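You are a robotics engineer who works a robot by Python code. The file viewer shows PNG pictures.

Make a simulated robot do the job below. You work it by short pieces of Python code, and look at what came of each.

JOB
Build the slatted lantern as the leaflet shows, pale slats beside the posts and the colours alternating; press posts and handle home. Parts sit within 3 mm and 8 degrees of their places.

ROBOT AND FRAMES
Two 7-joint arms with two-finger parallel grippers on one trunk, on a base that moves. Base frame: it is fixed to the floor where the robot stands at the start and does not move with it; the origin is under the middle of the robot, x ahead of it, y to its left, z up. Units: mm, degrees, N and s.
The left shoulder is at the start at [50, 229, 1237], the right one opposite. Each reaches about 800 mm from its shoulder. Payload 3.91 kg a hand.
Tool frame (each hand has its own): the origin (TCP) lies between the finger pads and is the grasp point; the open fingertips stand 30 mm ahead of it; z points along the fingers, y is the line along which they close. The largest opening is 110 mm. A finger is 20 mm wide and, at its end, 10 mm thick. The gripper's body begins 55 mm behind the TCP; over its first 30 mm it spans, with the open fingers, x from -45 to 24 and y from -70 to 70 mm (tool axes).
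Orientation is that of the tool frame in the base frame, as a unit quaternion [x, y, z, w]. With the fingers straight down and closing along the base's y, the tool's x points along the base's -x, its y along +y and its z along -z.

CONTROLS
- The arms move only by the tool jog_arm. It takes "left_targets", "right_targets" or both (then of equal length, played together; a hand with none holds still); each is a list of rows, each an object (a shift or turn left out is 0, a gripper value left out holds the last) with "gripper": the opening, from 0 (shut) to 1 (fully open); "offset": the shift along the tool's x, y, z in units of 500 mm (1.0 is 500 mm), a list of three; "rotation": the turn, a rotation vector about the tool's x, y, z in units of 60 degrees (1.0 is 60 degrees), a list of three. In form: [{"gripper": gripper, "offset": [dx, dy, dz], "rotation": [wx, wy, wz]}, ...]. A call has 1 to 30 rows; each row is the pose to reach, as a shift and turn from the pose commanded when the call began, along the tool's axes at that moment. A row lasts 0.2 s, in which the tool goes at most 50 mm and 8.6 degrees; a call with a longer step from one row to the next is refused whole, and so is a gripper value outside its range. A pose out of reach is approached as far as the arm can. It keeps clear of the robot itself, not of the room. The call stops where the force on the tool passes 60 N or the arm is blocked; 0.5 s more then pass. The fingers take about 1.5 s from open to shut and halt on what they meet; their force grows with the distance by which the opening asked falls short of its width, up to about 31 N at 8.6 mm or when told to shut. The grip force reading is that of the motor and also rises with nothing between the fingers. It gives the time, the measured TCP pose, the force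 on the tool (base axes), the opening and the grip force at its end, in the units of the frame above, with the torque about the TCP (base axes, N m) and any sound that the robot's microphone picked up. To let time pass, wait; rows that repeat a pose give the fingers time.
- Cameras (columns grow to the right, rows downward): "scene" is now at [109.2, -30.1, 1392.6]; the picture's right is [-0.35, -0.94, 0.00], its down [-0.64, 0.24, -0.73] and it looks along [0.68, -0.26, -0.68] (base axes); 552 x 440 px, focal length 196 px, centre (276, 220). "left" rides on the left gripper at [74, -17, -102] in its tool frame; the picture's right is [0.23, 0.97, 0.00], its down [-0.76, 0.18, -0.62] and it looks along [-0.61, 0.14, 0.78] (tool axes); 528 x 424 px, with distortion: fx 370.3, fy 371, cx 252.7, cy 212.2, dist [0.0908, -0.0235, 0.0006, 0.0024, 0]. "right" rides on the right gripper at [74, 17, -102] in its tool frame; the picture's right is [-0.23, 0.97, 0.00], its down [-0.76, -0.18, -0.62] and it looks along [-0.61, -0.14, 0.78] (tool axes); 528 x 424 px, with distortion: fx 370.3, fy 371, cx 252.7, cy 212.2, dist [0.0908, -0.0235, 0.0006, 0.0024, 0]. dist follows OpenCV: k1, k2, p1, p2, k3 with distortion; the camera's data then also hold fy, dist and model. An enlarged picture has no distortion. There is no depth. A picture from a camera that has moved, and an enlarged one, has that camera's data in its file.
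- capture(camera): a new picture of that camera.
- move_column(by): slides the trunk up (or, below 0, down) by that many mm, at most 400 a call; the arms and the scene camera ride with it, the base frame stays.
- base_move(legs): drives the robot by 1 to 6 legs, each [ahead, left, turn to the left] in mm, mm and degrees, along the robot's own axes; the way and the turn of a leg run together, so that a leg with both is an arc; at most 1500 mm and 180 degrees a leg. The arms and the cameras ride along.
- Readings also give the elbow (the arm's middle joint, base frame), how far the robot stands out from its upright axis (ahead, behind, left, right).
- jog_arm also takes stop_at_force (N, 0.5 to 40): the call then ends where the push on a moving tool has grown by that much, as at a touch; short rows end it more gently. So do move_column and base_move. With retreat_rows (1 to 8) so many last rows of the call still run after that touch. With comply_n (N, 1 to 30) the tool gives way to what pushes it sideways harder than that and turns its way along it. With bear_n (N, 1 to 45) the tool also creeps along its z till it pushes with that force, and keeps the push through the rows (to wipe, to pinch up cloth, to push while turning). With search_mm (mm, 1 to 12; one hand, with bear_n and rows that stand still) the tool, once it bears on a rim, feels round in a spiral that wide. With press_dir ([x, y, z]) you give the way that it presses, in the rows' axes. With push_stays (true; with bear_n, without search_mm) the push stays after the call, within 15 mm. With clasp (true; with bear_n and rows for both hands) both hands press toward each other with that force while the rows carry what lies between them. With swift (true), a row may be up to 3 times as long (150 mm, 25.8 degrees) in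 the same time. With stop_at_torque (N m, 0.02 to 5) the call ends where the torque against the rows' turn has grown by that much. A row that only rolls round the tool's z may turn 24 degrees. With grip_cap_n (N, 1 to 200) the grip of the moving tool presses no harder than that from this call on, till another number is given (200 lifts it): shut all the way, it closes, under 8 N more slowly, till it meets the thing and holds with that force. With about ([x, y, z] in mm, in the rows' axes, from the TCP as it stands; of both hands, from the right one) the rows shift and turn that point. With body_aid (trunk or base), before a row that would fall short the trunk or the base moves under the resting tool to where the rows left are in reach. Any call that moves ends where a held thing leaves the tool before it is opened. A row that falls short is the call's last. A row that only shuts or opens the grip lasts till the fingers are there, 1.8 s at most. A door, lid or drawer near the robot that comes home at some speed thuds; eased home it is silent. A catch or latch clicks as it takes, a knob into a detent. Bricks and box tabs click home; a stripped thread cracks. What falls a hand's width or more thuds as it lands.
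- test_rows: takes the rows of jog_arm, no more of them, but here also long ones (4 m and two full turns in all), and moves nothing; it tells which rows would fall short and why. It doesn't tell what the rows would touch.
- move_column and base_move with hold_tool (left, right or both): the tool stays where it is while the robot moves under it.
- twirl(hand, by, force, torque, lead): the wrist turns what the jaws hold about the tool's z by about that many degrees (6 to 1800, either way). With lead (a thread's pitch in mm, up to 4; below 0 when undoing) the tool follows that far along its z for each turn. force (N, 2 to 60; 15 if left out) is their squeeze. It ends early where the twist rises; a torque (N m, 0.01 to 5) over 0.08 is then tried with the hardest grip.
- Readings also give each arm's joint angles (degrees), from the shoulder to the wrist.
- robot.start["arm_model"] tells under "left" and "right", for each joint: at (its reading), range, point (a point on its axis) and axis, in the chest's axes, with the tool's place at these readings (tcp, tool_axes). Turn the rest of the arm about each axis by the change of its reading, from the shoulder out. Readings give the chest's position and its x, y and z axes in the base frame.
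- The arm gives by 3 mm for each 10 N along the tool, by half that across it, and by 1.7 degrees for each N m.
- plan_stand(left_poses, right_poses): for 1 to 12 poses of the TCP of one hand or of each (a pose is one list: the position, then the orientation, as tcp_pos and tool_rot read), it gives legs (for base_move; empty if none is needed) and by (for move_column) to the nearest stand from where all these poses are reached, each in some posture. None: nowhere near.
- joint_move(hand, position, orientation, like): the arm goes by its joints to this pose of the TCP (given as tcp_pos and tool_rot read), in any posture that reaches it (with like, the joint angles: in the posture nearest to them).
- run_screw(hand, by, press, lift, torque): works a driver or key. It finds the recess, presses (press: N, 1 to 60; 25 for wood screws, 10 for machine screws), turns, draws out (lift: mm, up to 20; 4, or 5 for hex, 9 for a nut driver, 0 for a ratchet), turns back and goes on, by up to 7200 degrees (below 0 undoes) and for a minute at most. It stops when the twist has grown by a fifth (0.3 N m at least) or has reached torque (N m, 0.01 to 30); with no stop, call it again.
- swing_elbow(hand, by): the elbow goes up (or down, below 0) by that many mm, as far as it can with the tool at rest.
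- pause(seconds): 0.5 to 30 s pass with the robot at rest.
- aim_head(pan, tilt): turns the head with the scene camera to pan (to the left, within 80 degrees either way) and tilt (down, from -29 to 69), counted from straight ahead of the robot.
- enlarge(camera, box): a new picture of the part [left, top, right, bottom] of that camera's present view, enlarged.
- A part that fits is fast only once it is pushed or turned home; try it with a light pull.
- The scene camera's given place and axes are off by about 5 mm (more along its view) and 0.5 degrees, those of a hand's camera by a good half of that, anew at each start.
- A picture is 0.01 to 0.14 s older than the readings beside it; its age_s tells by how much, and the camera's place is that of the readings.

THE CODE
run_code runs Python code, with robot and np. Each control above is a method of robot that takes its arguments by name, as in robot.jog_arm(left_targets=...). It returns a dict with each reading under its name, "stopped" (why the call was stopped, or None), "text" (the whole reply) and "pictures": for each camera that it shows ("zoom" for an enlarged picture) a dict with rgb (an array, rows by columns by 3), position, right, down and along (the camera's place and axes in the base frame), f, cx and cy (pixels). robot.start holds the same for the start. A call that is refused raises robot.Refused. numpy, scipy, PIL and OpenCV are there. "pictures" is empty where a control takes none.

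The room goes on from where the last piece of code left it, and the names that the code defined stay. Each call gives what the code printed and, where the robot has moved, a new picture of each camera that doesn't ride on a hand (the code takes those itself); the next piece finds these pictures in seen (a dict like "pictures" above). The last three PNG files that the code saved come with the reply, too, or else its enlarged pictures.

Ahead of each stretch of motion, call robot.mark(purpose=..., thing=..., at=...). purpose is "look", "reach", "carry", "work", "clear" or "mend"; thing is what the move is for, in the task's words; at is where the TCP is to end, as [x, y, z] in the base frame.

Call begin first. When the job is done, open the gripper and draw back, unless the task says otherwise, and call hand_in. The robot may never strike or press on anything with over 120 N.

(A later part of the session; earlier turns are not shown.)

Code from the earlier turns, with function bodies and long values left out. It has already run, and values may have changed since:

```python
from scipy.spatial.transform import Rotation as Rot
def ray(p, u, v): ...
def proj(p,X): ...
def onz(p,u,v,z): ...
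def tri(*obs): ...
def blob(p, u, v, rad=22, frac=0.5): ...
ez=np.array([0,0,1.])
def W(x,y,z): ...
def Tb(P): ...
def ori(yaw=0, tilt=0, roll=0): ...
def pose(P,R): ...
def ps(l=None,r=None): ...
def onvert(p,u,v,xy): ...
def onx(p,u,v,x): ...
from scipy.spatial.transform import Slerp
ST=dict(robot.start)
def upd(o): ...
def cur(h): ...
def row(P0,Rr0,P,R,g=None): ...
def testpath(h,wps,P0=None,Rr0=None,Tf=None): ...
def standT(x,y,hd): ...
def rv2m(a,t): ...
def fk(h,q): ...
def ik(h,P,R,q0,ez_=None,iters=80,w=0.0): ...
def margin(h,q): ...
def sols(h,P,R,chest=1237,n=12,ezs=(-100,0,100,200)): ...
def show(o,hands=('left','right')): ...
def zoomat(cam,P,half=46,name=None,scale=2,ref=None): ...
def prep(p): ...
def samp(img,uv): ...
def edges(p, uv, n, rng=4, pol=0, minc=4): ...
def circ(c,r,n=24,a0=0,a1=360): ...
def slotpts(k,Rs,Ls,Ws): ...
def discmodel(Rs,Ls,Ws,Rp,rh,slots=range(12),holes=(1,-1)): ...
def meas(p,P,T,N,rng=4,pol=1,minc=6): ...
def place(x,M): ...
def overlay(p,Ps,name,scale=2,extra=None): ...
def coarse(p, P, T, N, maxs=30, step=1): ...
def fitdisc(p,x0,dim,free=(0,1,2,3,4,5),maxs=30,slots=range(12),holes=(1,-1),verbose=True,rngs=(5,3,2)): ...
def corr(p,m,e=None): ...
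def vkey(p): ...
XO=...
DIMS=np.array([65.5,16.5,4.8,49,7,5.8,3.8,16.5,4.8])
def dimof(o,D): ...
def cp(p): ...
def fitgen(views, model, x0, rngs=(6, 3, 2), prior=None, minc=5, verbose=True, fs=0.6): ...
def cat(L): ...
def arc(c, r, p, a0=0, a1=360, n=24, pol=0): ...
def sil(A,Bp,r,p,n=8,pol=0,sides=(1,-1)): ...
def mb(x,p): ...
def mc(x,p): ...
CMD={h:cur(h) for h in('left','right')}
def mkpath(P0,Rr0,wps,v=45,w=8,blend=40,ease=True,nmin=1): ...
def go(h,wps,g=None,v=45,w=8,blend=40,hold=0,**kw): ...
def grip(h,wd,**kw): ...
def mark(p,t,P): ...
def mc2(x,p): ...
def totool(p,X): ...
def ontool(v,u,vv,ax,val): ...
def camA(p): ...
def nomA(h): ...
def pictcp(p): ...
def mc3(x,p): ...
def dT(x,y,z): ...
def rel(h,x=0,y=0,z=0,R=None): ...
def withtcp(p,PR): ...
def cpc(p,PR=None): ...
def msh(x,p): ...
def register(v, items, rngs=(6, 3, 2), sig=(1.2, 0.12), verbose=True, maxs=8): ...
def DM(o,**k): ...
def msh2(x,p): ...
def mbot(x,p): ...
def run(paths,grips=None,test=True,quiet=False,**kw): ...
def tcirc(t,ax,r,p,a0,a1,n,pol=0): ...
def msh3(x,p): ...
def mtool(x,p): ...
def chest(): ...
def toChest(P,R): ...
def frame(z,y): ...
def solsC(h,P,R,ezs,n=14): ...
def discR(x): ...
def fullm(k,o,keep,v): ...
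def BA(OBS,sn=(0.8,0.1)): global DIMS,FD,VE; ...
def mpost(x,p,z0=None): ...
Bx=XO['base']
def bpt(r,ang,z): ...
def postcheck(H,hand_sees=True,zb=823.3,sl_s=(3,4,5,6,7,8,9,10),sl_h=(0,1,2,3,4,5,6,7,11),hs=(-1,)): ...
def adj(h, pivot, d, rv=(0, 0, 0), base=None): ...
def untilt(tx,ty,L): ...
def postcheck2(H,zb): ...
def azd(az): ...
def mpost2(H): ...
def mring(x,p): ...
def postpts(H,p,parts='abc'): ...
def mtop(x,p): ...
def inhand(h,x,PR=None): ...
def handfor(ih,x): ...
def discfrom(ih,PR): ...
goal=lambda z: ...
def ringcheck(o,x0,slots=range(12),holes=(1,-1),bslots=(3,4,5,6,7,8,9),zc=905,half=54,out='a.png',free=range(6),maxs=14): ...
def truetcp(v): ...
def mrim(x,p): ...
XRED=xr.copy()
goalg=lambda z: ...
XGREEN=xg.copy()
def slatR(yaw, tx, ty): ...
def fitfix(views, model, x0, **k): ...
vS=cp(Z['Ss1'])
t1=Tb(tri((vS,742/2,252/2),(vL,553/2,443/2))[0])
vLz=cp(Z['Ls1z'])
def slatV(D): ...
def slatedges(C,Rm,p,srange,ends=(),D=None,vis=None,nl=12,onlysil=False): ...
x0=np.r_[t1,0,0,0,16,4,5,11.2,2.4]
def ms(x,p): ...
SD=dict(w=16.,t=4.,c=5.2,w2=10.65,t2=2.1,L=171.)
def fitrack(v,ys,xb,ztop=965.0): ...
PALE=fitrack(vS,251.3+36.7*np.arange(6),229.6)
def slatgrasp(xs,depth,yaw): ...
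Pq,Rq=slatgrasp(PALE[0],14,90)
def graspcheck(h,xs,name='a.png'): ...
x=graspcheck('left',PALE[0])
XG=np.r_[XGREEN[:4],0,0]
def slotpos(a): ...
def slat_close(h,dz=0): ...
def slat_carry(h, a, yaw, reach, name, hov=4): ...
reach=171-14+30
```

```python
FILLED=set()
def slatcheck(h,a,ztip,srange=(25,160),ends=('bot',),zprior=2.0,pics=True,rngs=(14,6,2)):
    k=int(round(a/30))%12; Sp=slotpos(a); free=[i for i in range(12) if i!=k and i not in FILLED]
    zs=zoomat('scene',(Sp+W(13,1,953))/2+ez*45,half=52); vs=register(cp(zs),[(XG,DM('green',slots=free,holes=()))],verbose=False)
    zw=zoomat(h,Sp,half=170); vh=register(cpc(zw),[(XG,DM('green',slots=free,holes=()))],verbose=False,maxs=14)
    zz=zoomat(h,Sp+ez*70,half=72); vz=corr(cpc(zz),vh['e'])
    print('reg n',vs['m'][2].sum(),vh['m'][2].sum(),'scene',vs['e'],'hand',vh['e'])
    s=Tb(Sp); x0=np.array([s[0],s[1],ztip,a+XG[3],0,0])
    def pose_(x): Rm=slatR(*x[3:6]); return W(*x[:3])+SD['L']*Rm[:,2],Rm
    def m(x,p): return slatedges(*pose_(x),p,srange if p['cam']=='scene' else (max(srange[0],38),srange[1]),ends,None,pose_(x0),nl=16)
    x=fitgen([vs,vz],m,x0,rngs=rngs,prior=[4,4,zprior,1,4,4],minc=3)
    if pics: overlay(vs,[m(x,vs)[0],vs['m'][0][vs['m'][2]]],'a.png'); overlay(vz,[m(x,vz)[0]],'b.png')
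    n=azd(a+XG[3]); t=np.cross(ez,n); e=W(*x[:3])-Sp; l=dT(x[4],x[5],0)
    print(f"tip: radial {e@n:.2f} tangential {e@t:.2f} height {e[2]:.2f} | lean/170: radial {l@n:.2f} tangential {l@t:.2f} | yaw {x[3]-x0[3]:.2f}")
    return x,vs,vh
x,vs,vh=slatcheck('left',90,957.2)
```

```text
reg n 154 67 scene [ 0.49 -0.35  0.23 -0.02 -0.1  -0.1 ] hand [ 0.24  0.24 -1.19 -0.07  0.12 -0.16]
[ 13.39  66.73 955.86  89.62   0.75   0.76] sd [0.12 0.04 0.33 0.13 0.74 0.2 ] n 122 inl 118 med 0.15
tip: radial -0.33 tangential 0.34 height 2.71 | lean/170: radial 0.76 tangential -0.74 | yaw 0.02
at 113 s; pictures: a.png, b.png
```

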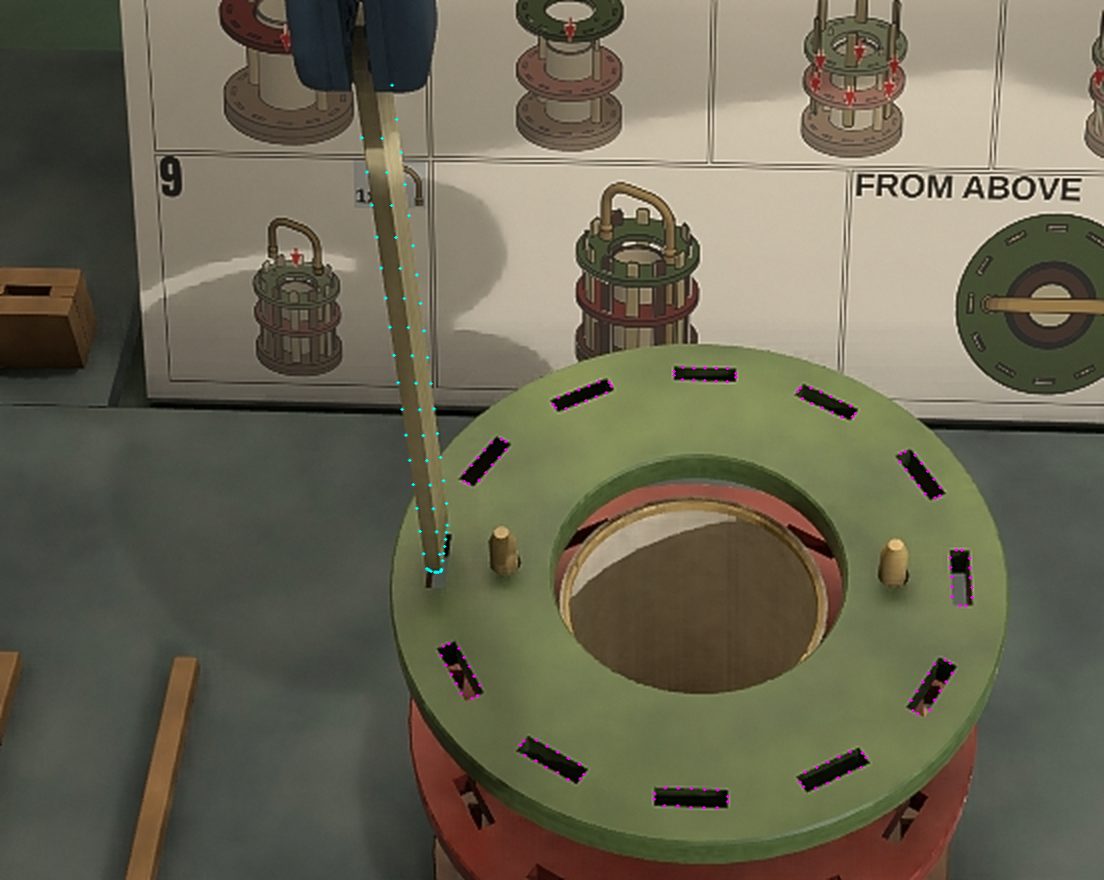

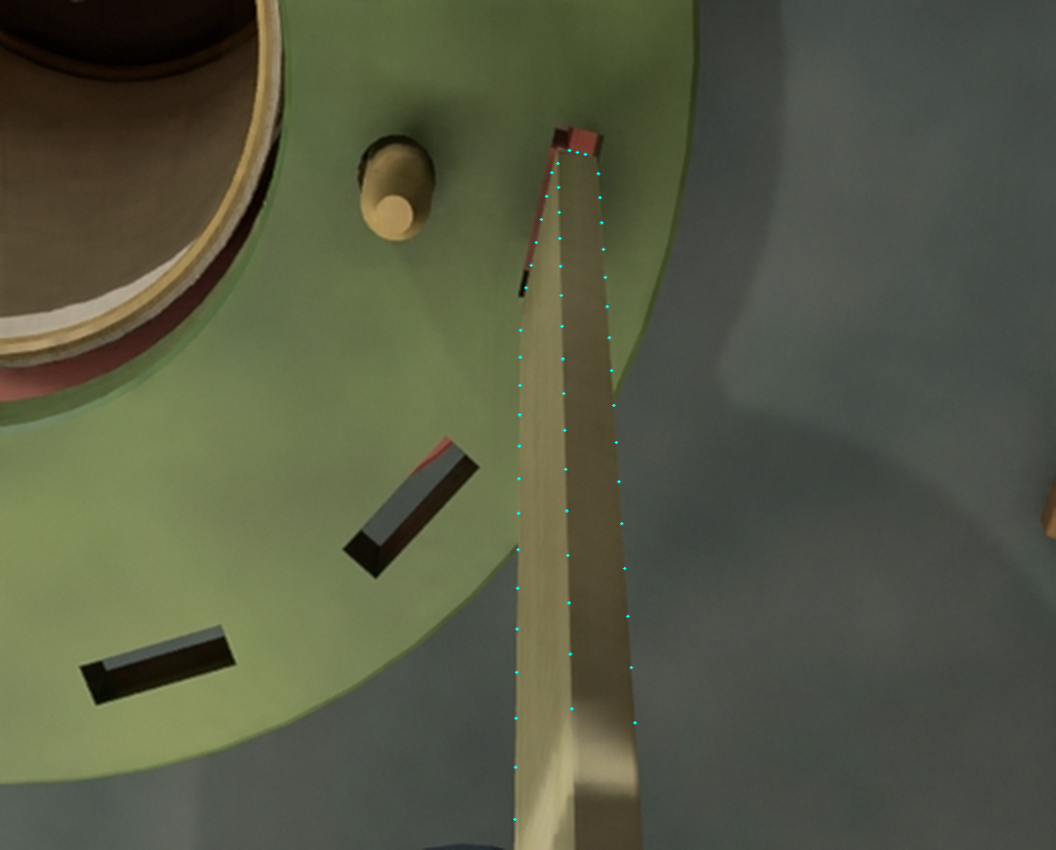

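```python
def slat_insert(h,a,x,gain=0.8,zend=803.5,bias=(0,0),F=5,lean=True):
    Sp=slotpos(a); tip=W(*x[:3]); e=Tb(Sp)[:2]+np.array(bias)-x[:2]
    rv=np.array(untilt(x[4],x[5],170))*(0.8 if lean else 0); rv[2]=-(x[3]-a-XG[3])*0.8
    zs=[x[2]-1.2,952.5,950,947.5,945,930,912,894,891,888.5,886,883.5,868,850,833,820,817,814.5,812,809.5,807.5,805.5,zend]
    zs=[z for z in zs if z<x[2]-1 and z>=zend]; p=[]
    for i,z in enumerate(zs):
        s=min(1,(i+1)/2)*gain+(1-gain)*np.clip((950-z)/50,0,1); r=np.clip((x[2]-z)/45,0,1)
        p.append(adj(h,tip,(e[0]*s,e[1]*s,z-x[2]),rv*r))
    z0=CMD[h][0][2]; o=run({h:p},stop_at_force=F); zt_=x[2]+cur(h)[0][2]-z0; print('tip z about',round(zt_,1)); return o,zt_
o,zt_=slat_insert('left',90,x,bias=(0.1,0.25))
zs=zoomat('scene',W(13,20,890),half=48,name='a.png'); zz=zoomat('left',slotpos(90),half=120,name='b.png')
```

```text
err left [-0.39  1.51  0.01] [-0.07  0.1   0.05]
t=121.2 stopped=None
 left: T[ 13.12  68.48 991.8 ] F[-0.7 -0.4 -0.2] Tq[-0.06 -0.01 -0.02] w=2.8 g=30.8 q=[  98.   38. -111.  111.  -90.   73.  -98.] el=[ -47.  350. 1269.]
tip z about 803.5
at 121 s; pictures: scene, a.png, b.png
```

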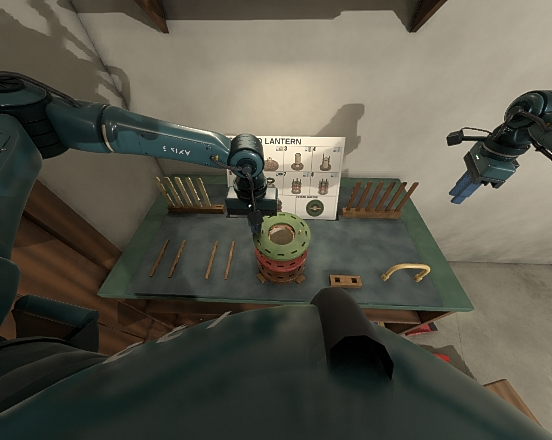

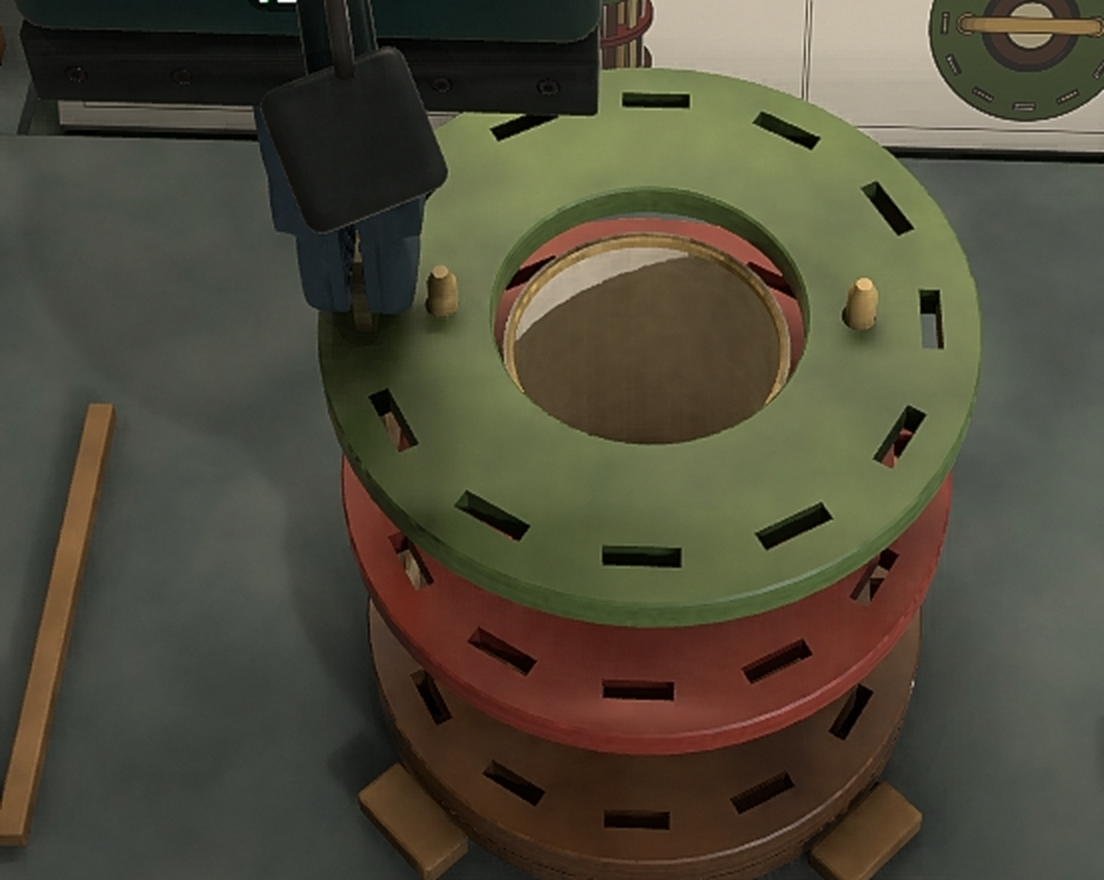

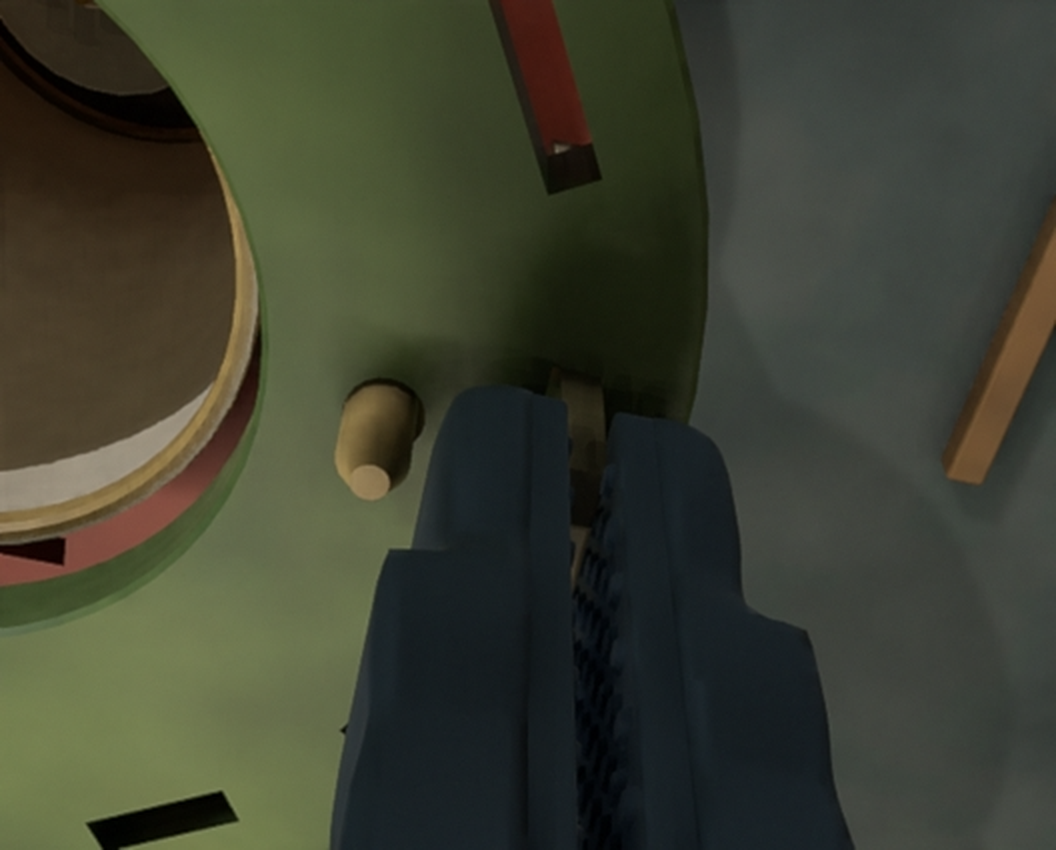

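```python
z0=cur('left')[0][2]
o=run({'left':[rel('left',0,0,-z) for z in(1.2,2.4,3.6,4.8)]},stop_at_force=3)
print(cur('left')[0][2]-z0)
zw=zoomat('left',W(13,40,953),half=230); vh=register(cpc(zw),[(XG,DM('green',slots=(0,1,2,4,11),holes=()))],maxs=14); print(Tb(truetcp(vh)[0]))
```

```text
t=122.2 stopped=stopped in row 3 (left hand): the force on the tool changed by as much as was asked; the commanded pose now lies on the row's line, as far along as the tool got
 left: T[ 13.05  68.27 991.8 ] F[-1.   0.4  0.6] Tq[ 0.01 -0.03  0.02] w=2.8 g=30.9 q=[  98.   38. -111.  111.  -90.   73.  -98.] el=[ -47.  350. 1269.]
0.0
reg left shift [-0.3   0.69  0.68] [-0.01 -0.08 -0.2 ] n 58 rms 0.23
[ 13.26  67.5  992.47]
at 122 s; pictures: scene, 432_zoom.png
```

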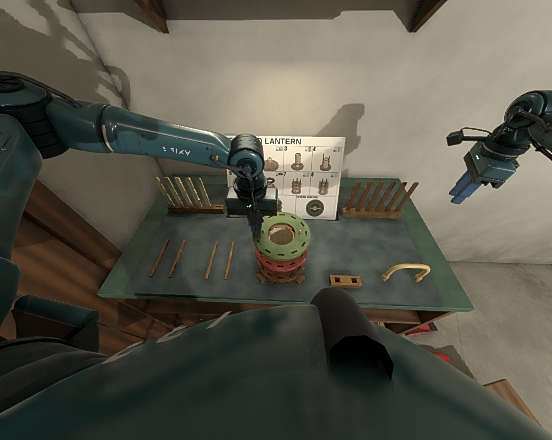

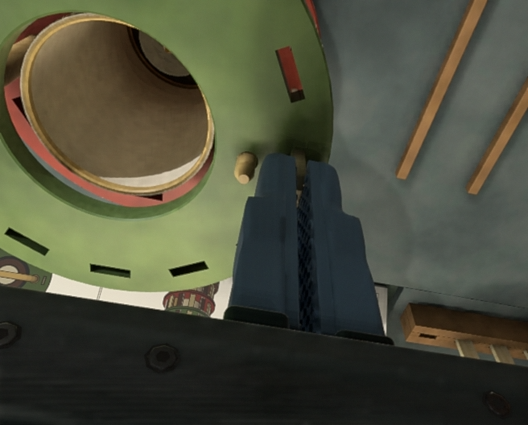

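```python
def slat_next(h,xs,depth,yaw,name,wopen=9,rack=True):
    P0,R0_=CMD[h]; mark('clear',name,P0+ez*35)
    grip(h,wopen,quiet=True)
    Pq,Rq=slatgrasp(xs,depth,yaw); mark('reach',name,Pq)
    p=mkpath(P0,R0_,[(W(*Tb(P0)[:2],1034),R0_,24),(W(*Tb(Pq)[:2],1034),Rq),(Pq,Rq,20)],blend=16)
    o=run({h:p},{h:[wopen,wopen,wopen,20]})
    return graspcheck(h,xs)
FILLED.add(3)
x=slat_next('left',PALE[1],14,90,'pale slat',wopen=8.5)
zs=zoomat('scene',W(13,2,890),half=48,name='b.png')
```

```text
err left [ 0.29  0.42 -1.31] [-0.08  0.09 -0.37]
t=126.7 stopped=None
 left: T[229.69 288.97 979.7 ] F[-0.8  0.6  0.8] Tq[-0.02 -0.01 -0.01] w=20.0 g=0.0 q=[  92.   41. -111.   52.  -76.   76.  -72.] el=[ -53.  364. 1245.]
[227.9  288.42 965.01  -0.14  -3.91   0.49] sd [0.2  0.64 0.1  0.23 0.19 0.51] n 42 inl 42 med 0.11
hand [229.4  288.54 981.01]
at 127 s; pictures: scene, a.png, b.png
```

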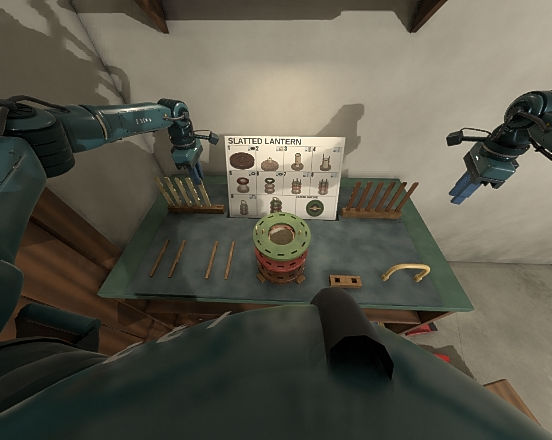

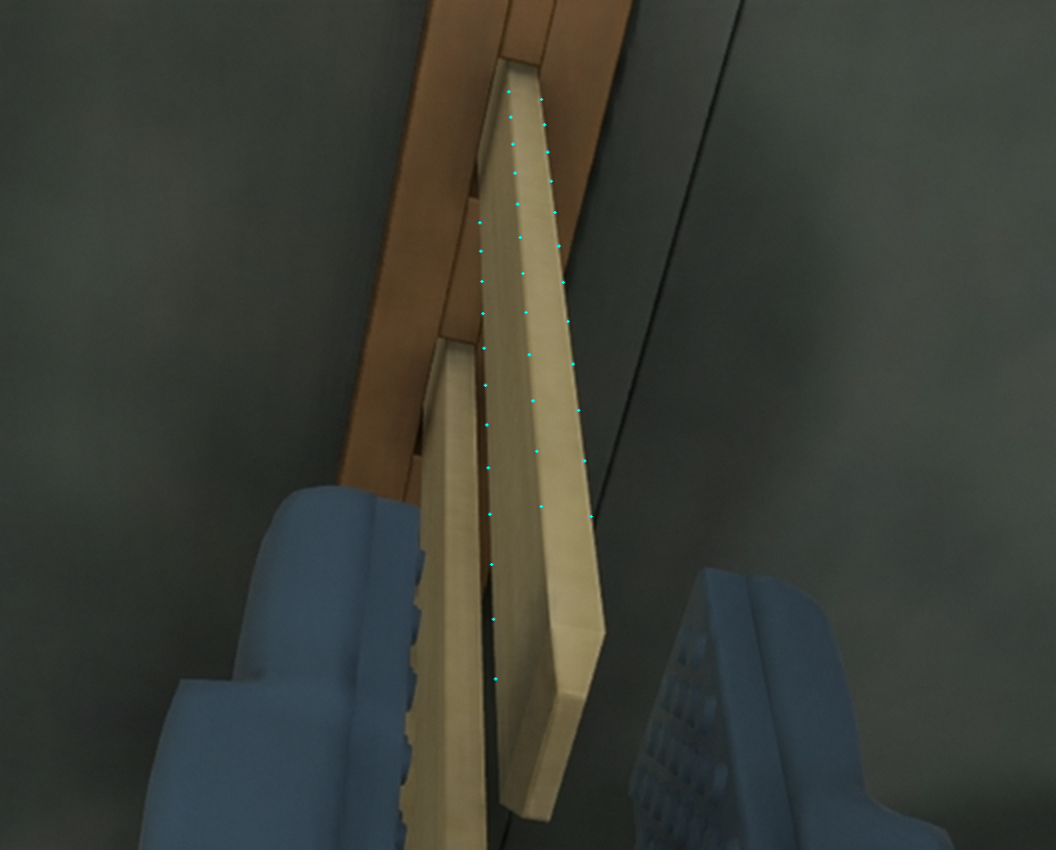

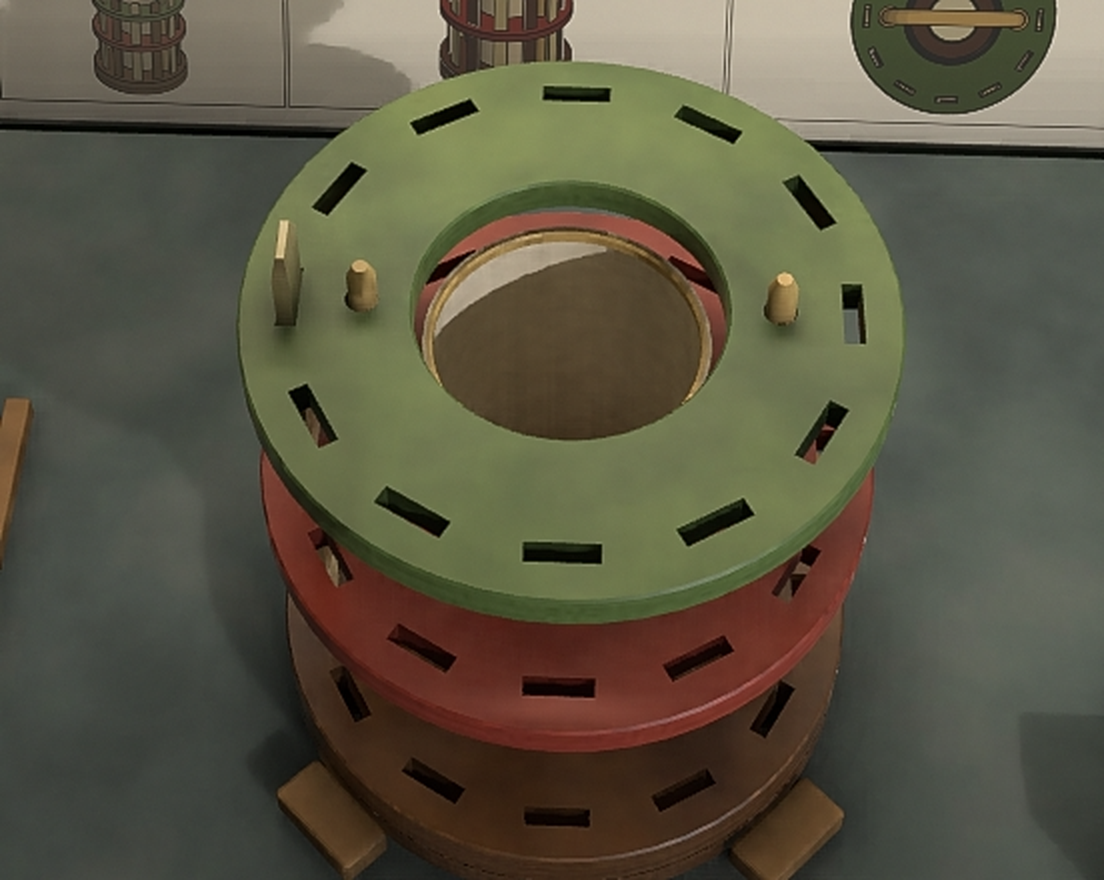

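```python
def lantern(pic=None,bslots=(5,6,7),rslots=(0,1,11,2,10)):
    global XG,XRED
    z=zoomat('scene',W(13,2,890),half=48); vs=register(cp(z),[(XO['base'],DM('base',slots=[k for k in bslots if k not in FILLED],holes=()))],verbose=False)
    xg,m=fitdisc(vs,XG,dimof('green',DIMS),slots=[k for k in range(12) if k not in FILLED],holes=(),maxs=8,verbose=False)
    xr,m2=fitdisc(vs,XRED,dimof('red',DIMS),slots=[k for k in rslots if (k+6)%12 not in FILLED],holes=(),maxs=4,free=(0,1,3,4,5),verbose=False)
    print('green',xg-[Bx[0],Bx[1],0,Bx[3],0,0],m[2].sum(),'| red',xr-[Bx[0],Bx[1],0,Bx[3]+180,0,0],m2[2].sum(),'| cam',vs['e'][:3])
    if pic: overlay(vs,[m[0][m[2]],m2[0][m2[2]],vs['m'][0][vs['m'][2]]],pic)
    return xg,xr
xg,xr=lantern(); XG=np.r_[xg[:2],953.2,xg[3],0,0]
slat_close('left')
reach=188
o=slat_carry('left',270,0,reach,'pale slat')
x,vs,vh=slatcheck('left',270,957.2)
```

```text
green [ -0.27   0.29 952.93  -0.07  -0.07  -0.02] 153 | red [ -0.54   0.37 891.3   -0.07   0.01   0.08] 68 | cam [-0.04  0.    0.6 ]
w 2.9 g 30.8 F [0.1, 0.1, 0.4]
 err left [-1.46  2.16 -1.1 ] [ 0.22 -0.13 -0.23]
t=131.6 stopped=None
 left: T[  11.48  -62.15 1144.1 ] F[-0.3  0.   0.4] Tq[ 0.01  0.04 -0.01] w=2.8 g=31.0 q=[110.  15. -98.  92. -71.  88. -96.] el=[ -34.  232. 1340.]
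reg n 140 65 scene [ 0.26 -0.41  0.41 -0.01 -0.06 -0.04] hand [ 1.2  -0.64  0.05  0.02  0.    0.17]
[ 12.37 -63.3  957.57 269.65  -0.25   0.01] sd [0.12 0.03 0.38 0.12 0.27 0.08] n 121 inl 114 med 0.16
tip: radial -1.01 tangential -0.57 height 4.37 | lean/170: radial -0.01 tangential -0.25 | yaw 0.01
at 132 s; pictures: scene, a.png, b.png
```

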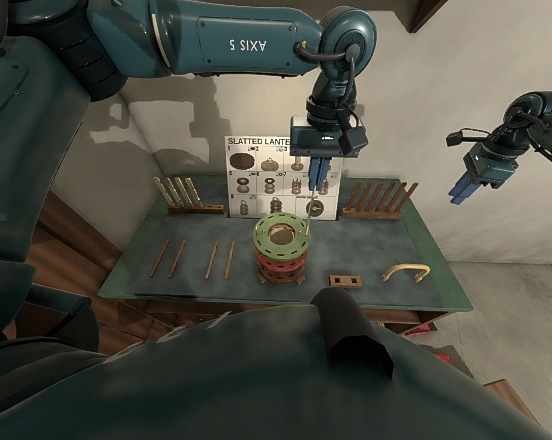

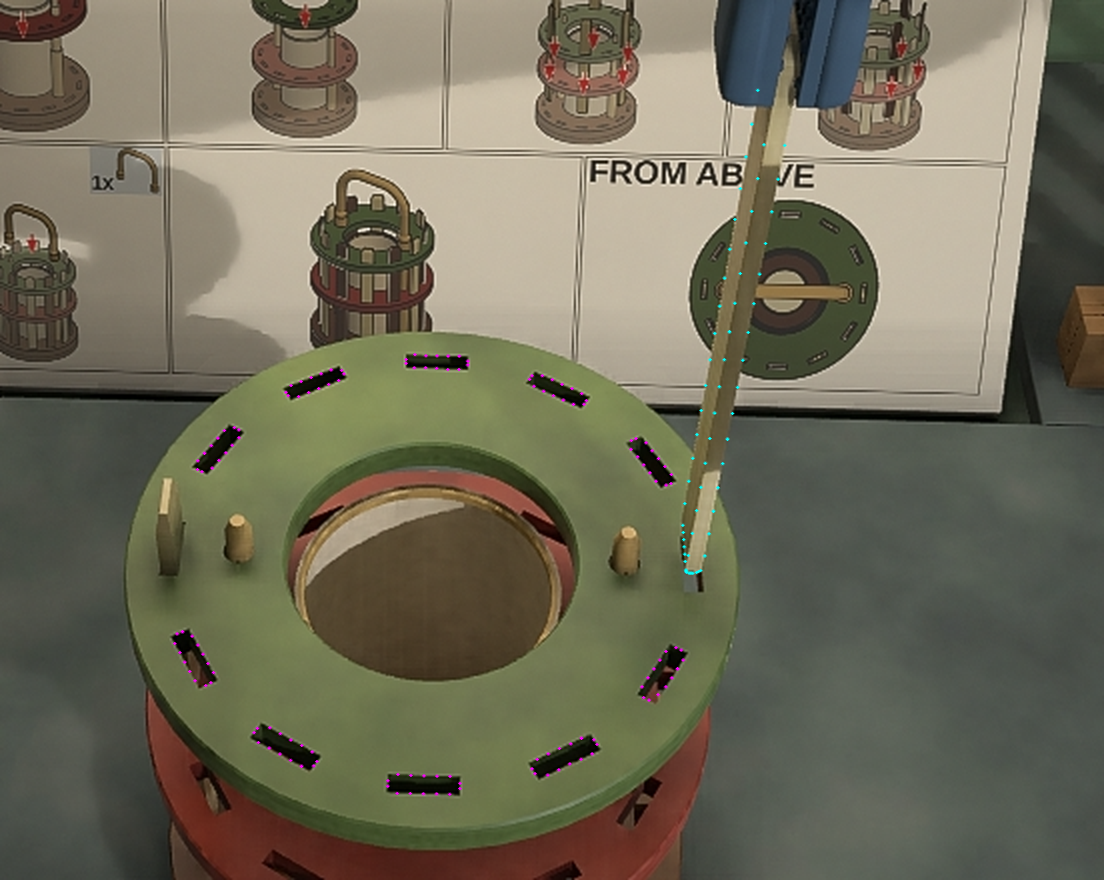

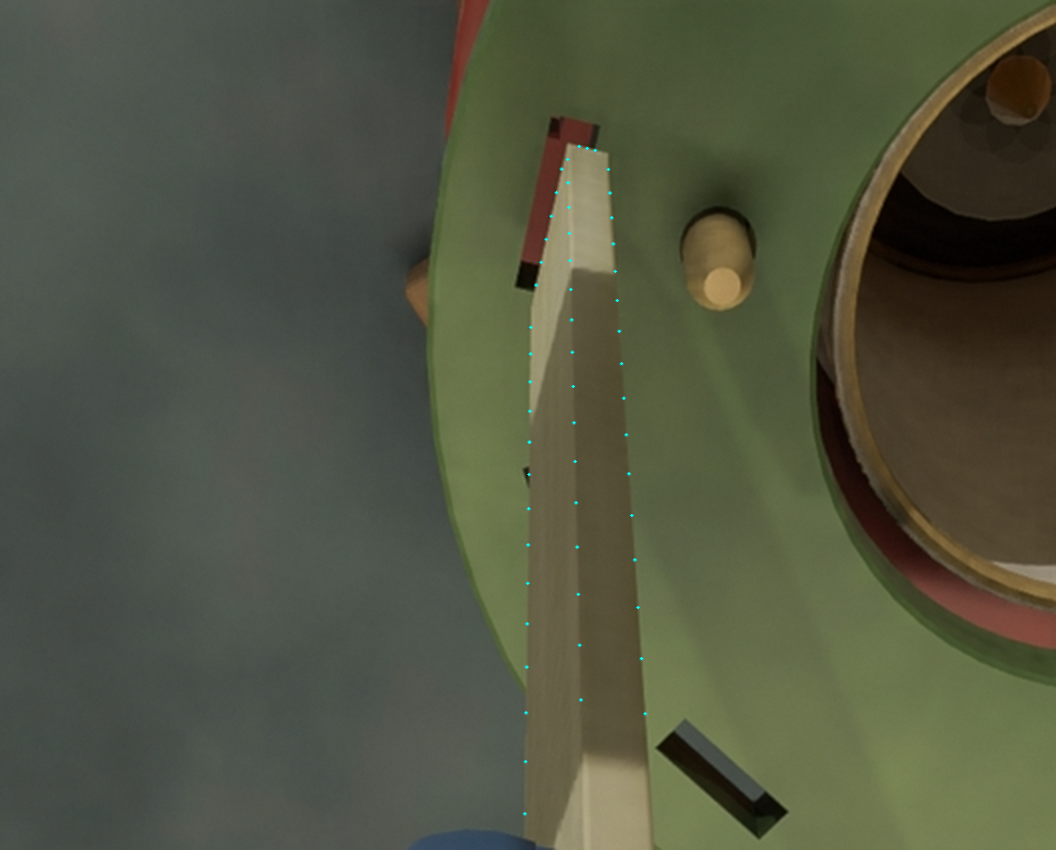

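```python
def slat_insert(h,a,x,gain=0.75,zend=800.5,bias=(0,0),F=5,lean=True):
    Sp=slotpos(a); tip=W(*x[:3]); e=Tb(Sp)[:2]+np.array(bias)-x[:2]
    rv=np.array(untilt(x[4],x[5],170))*(0.8 if lean else 0); rv[2]=-(x[3]-a-XG[3])*0.8
    zs=[x[2]-1.2,952.5,950,947.5,945,930,912,894,891,888.5,886,883.5,868,850,833,820,817,814.5,812,807,804.5,802.5,zend]
    zs=[z for z in zs if z<x[2]-1 and z>=zend]; p=[]
    for i,z in enumerate(zs):
        s=min(1,(i+1)/2)*gain+(1-gain)*np.clip((950-z)/50,0,1); r=np.clip((x[2]-z)/45,0,1)
        p.append(adj(h,tip,(e[0]*s,e[1]*s,z-x[2]),rv*r))
    z0=CMD[h][0][2]; o=run({h:p},stop_at_force=F); zt_=x[2]+cur(h)[0][2]-z0; print('tip z about',round(zt_,1)); return o,zt_
o,zt_=slat_insert('left',270,x,bias=(0,-0.1))
zs=zoomat('scene',W(13,-20,890),half=48,name='a.png')
```

```text
err left [-1.27  0.37  1.87] [ 0.21 -0.2  -0.22]
t=139.6 stopped=None
 left: T[ 12.45 -65.05 990.  ] F[0.4 0.1 2.1] Tq[ 0.02 -0.02  0.01] w=2.8 g=31.3 q=[  95.   13. -108.   93.  -85.   73.  -93.] el=[ -17.  220. 1267.]
tip z about 802.4
at 140 s; pictures: scene, a.png
```

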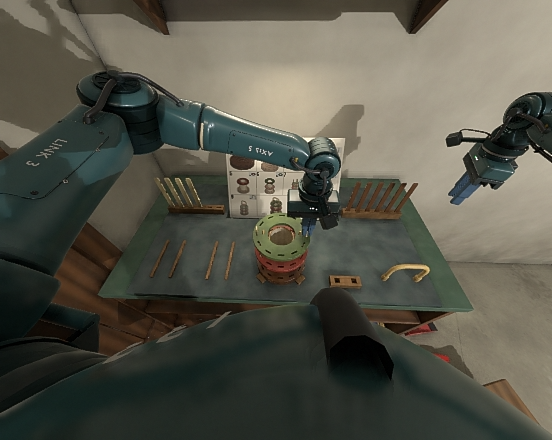

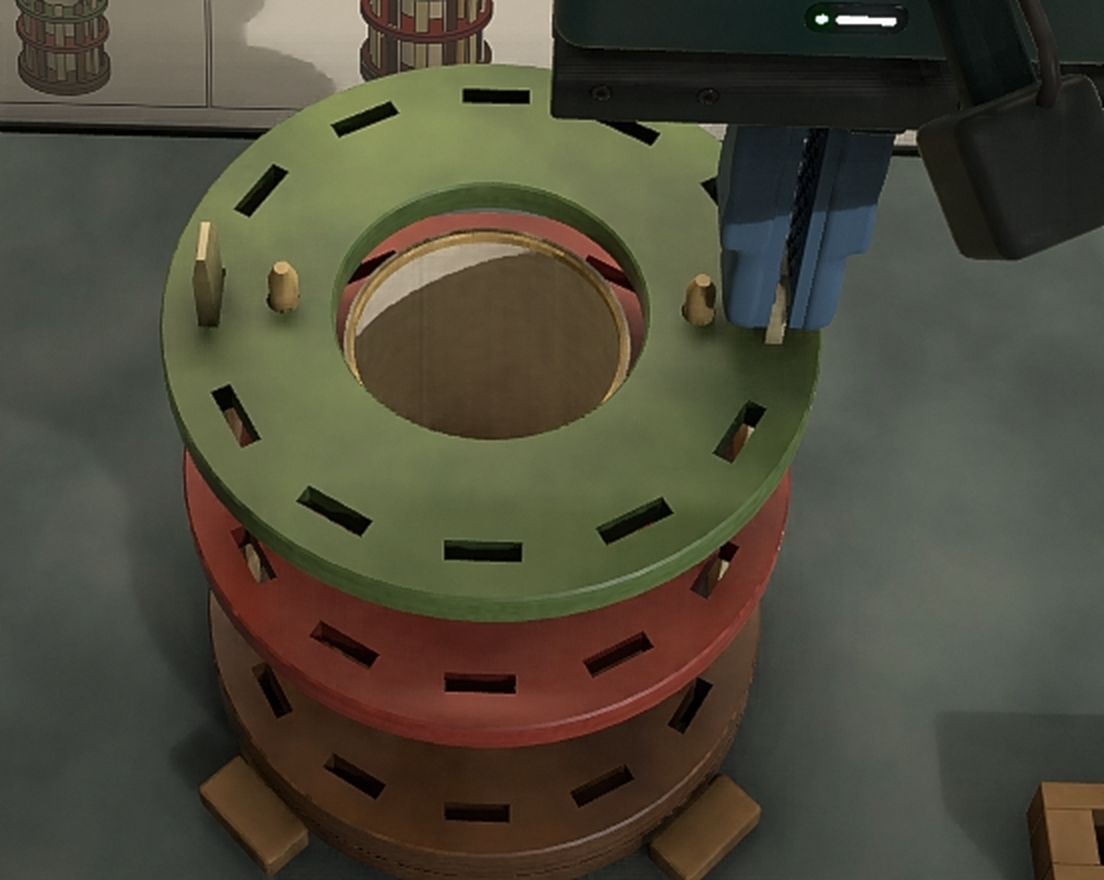

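```python
FILLED.add(9)
def fetch(h,xs,a,yaw,ryaw,name,wopen=10,depth=14.5):
    global XG
    x=slat_next(h,xs,depth,ryaw,name,wopen=wopen)
    hp=Tb(CMD[h][0]); assert abs(x[0]-hp[0])<5.5 and abs(x[1]-hp[1])<3
    xg,xr=lantern(pic='c.png'); XG=np.r_[xg[:2],953.2,xg[3],0,0]
    assert abs(xg[4])<1 and abs(xg[5])<1
    slat_close(h)
    slat_carry(h,a,yaw,202-depth,name)
    return slatcheck(h,a,957.4)[0]
x=fetch('left',PALE[2],330,60,90,'pale slat',wopen=8.5)
```

```text
err left [ 1.04  0.62 -0.81] [-0.08  0.09 -0.37]
t=144.2 stopped=None
 left: T[230.45 326.05 979.7 ] F[ 0.   0.7 -0.5] Tq[-0.01  0.02 -0.03] w=19.7 g=0.1 q=[  92.   43. -113.   49.  -74.   76.  -77.] el=[ -58.  375. 1241.]
[227.21 325.09 965.01   0.    -3.28   0.54] sd [0.21 0.66 0.1  0.24 0.19 0.52] n 42 inl 42 med 0.11
hand [229.41 325.44 980.51]
green [ -0.12   0.61 952.79   0.05  -0.1   -0.04] 139 | red [ -0.25   0.66 891.3    0.36   0.26  -0.04] 66 | cam [-0.11 -0.    0.64]
w 2.9 g 31.0 F [0.6, 0.3, 0.8]
 err left [ 0.33  1.51 -1.1 ] [ 0.    0.   -0.35]
t=148.7 stopped=None
 left: T[  70.79  -29.76 1143.6 ] F[ 0.3  0.5 -0.7] Tq[0. 0. 0.] w=2.9 g=30.9 q=[ 112.   18. -104.   84.  -68.   86.  -48.] el=[ -38.  248. 1351.]
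reg n 119 56 scene [ 0.42 -0.24  0.45  0.   -0.1  -0.1 ] hand [ 0.52  1.29  0.44 -0.05 -0.03 -0.  ]
[ 70.78 -29.95 957.29 329.46  -0.29   0.31] sd [0.03 0.06 0.17 0.11 0.07 0.13] n 111 inl 107 med 0.15
tip: radial -0.38 tangential 1.30 height 4.09 | lean/170: radial -0.41 tangential 0.13 | yaw -0.30
at 149 s; pictures: scene, c.png, a.png, b.png
```

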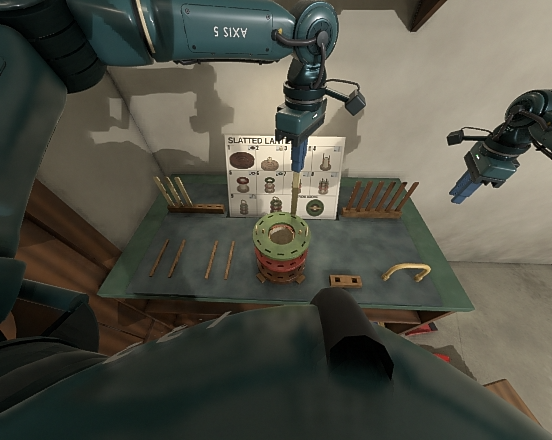

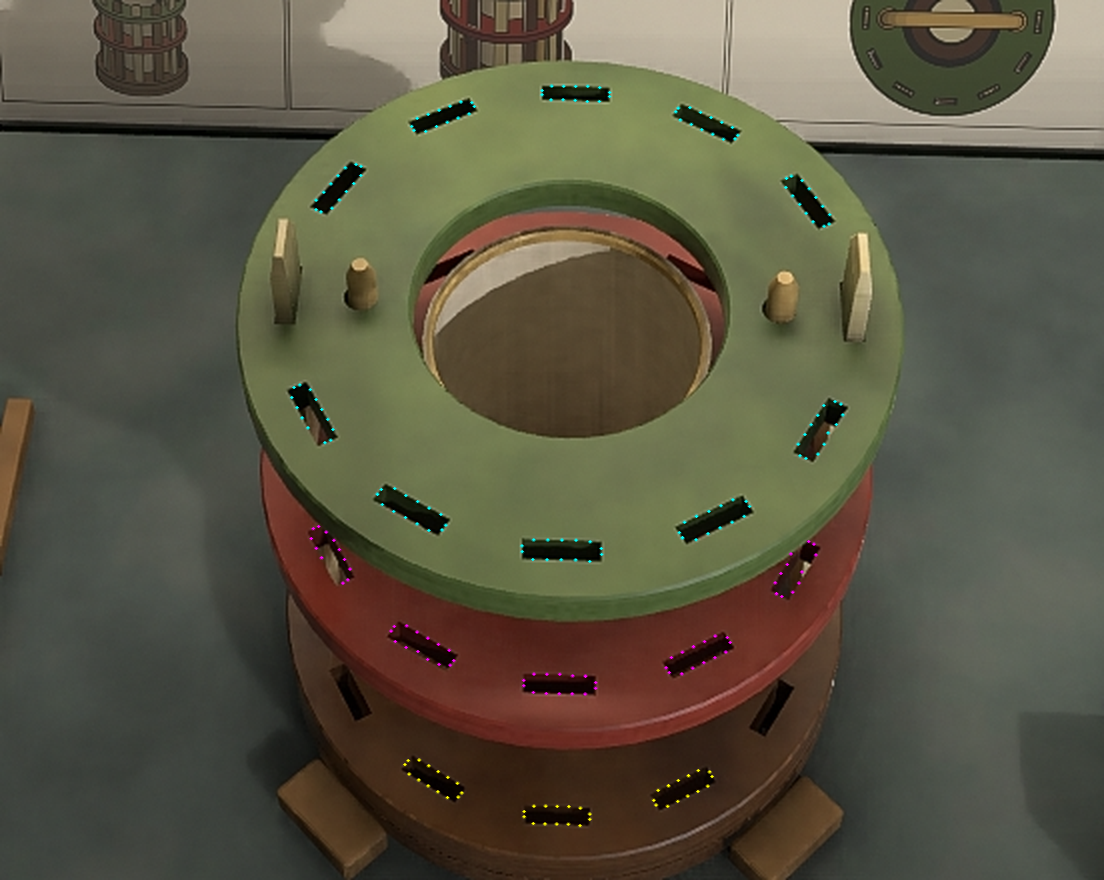

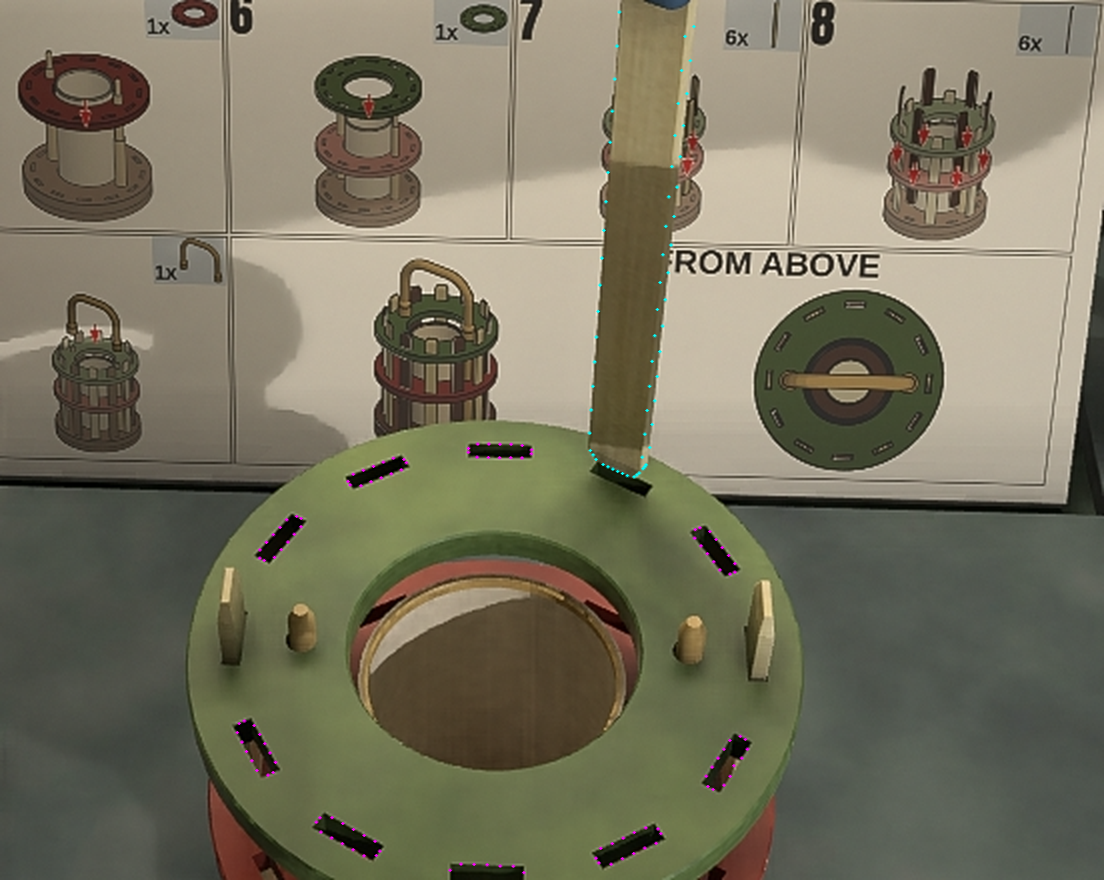

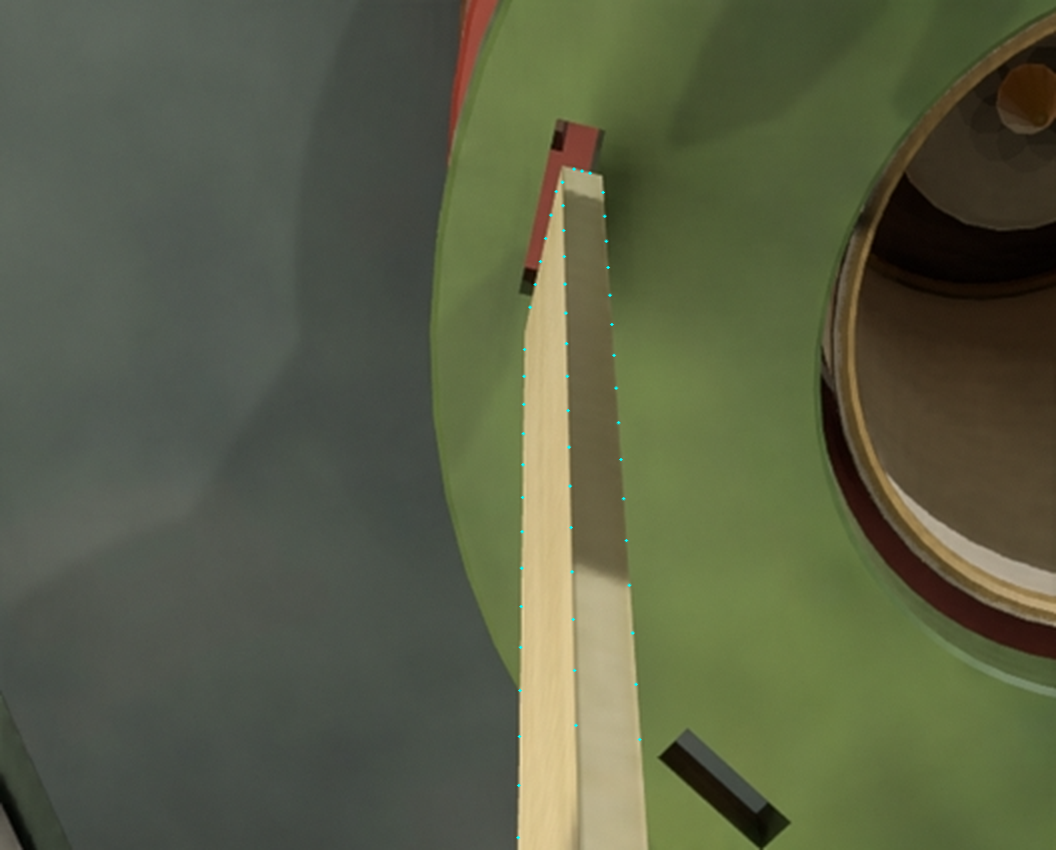

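```python
o,zt_=slat_insert('left',330,x,bias=(0.05,-0.15))
xg,xr=lantern(pic='a.png')
```

```text
t=153.8 stopped=stopped in row 14 (left hand): the force on the tool changed by as much as was asked; the commanded pose now lies on the row's line, as far along as the tool got
 left: T[  69.39  -32.26 1064.7 ] F[ 1.5 -0.7  2. ] Tq[ 0.01 -0.08 -0.03] w=2.9 g=30.9 q=[ 105.   18. -108.   87.  -75.   78.  -46.] el=[ -26.  247. 1310.]
tip z about 877.3
green [ -2.01   0.73 961.34  -0.14   0.25   3.93] 72 | red [ -0.19   0.49 891.3   -0.14  -0.04  -0.16] 68 | cam [-0.06 -0.1   0.36]
at 154 s; pictures: scene, a.png
```

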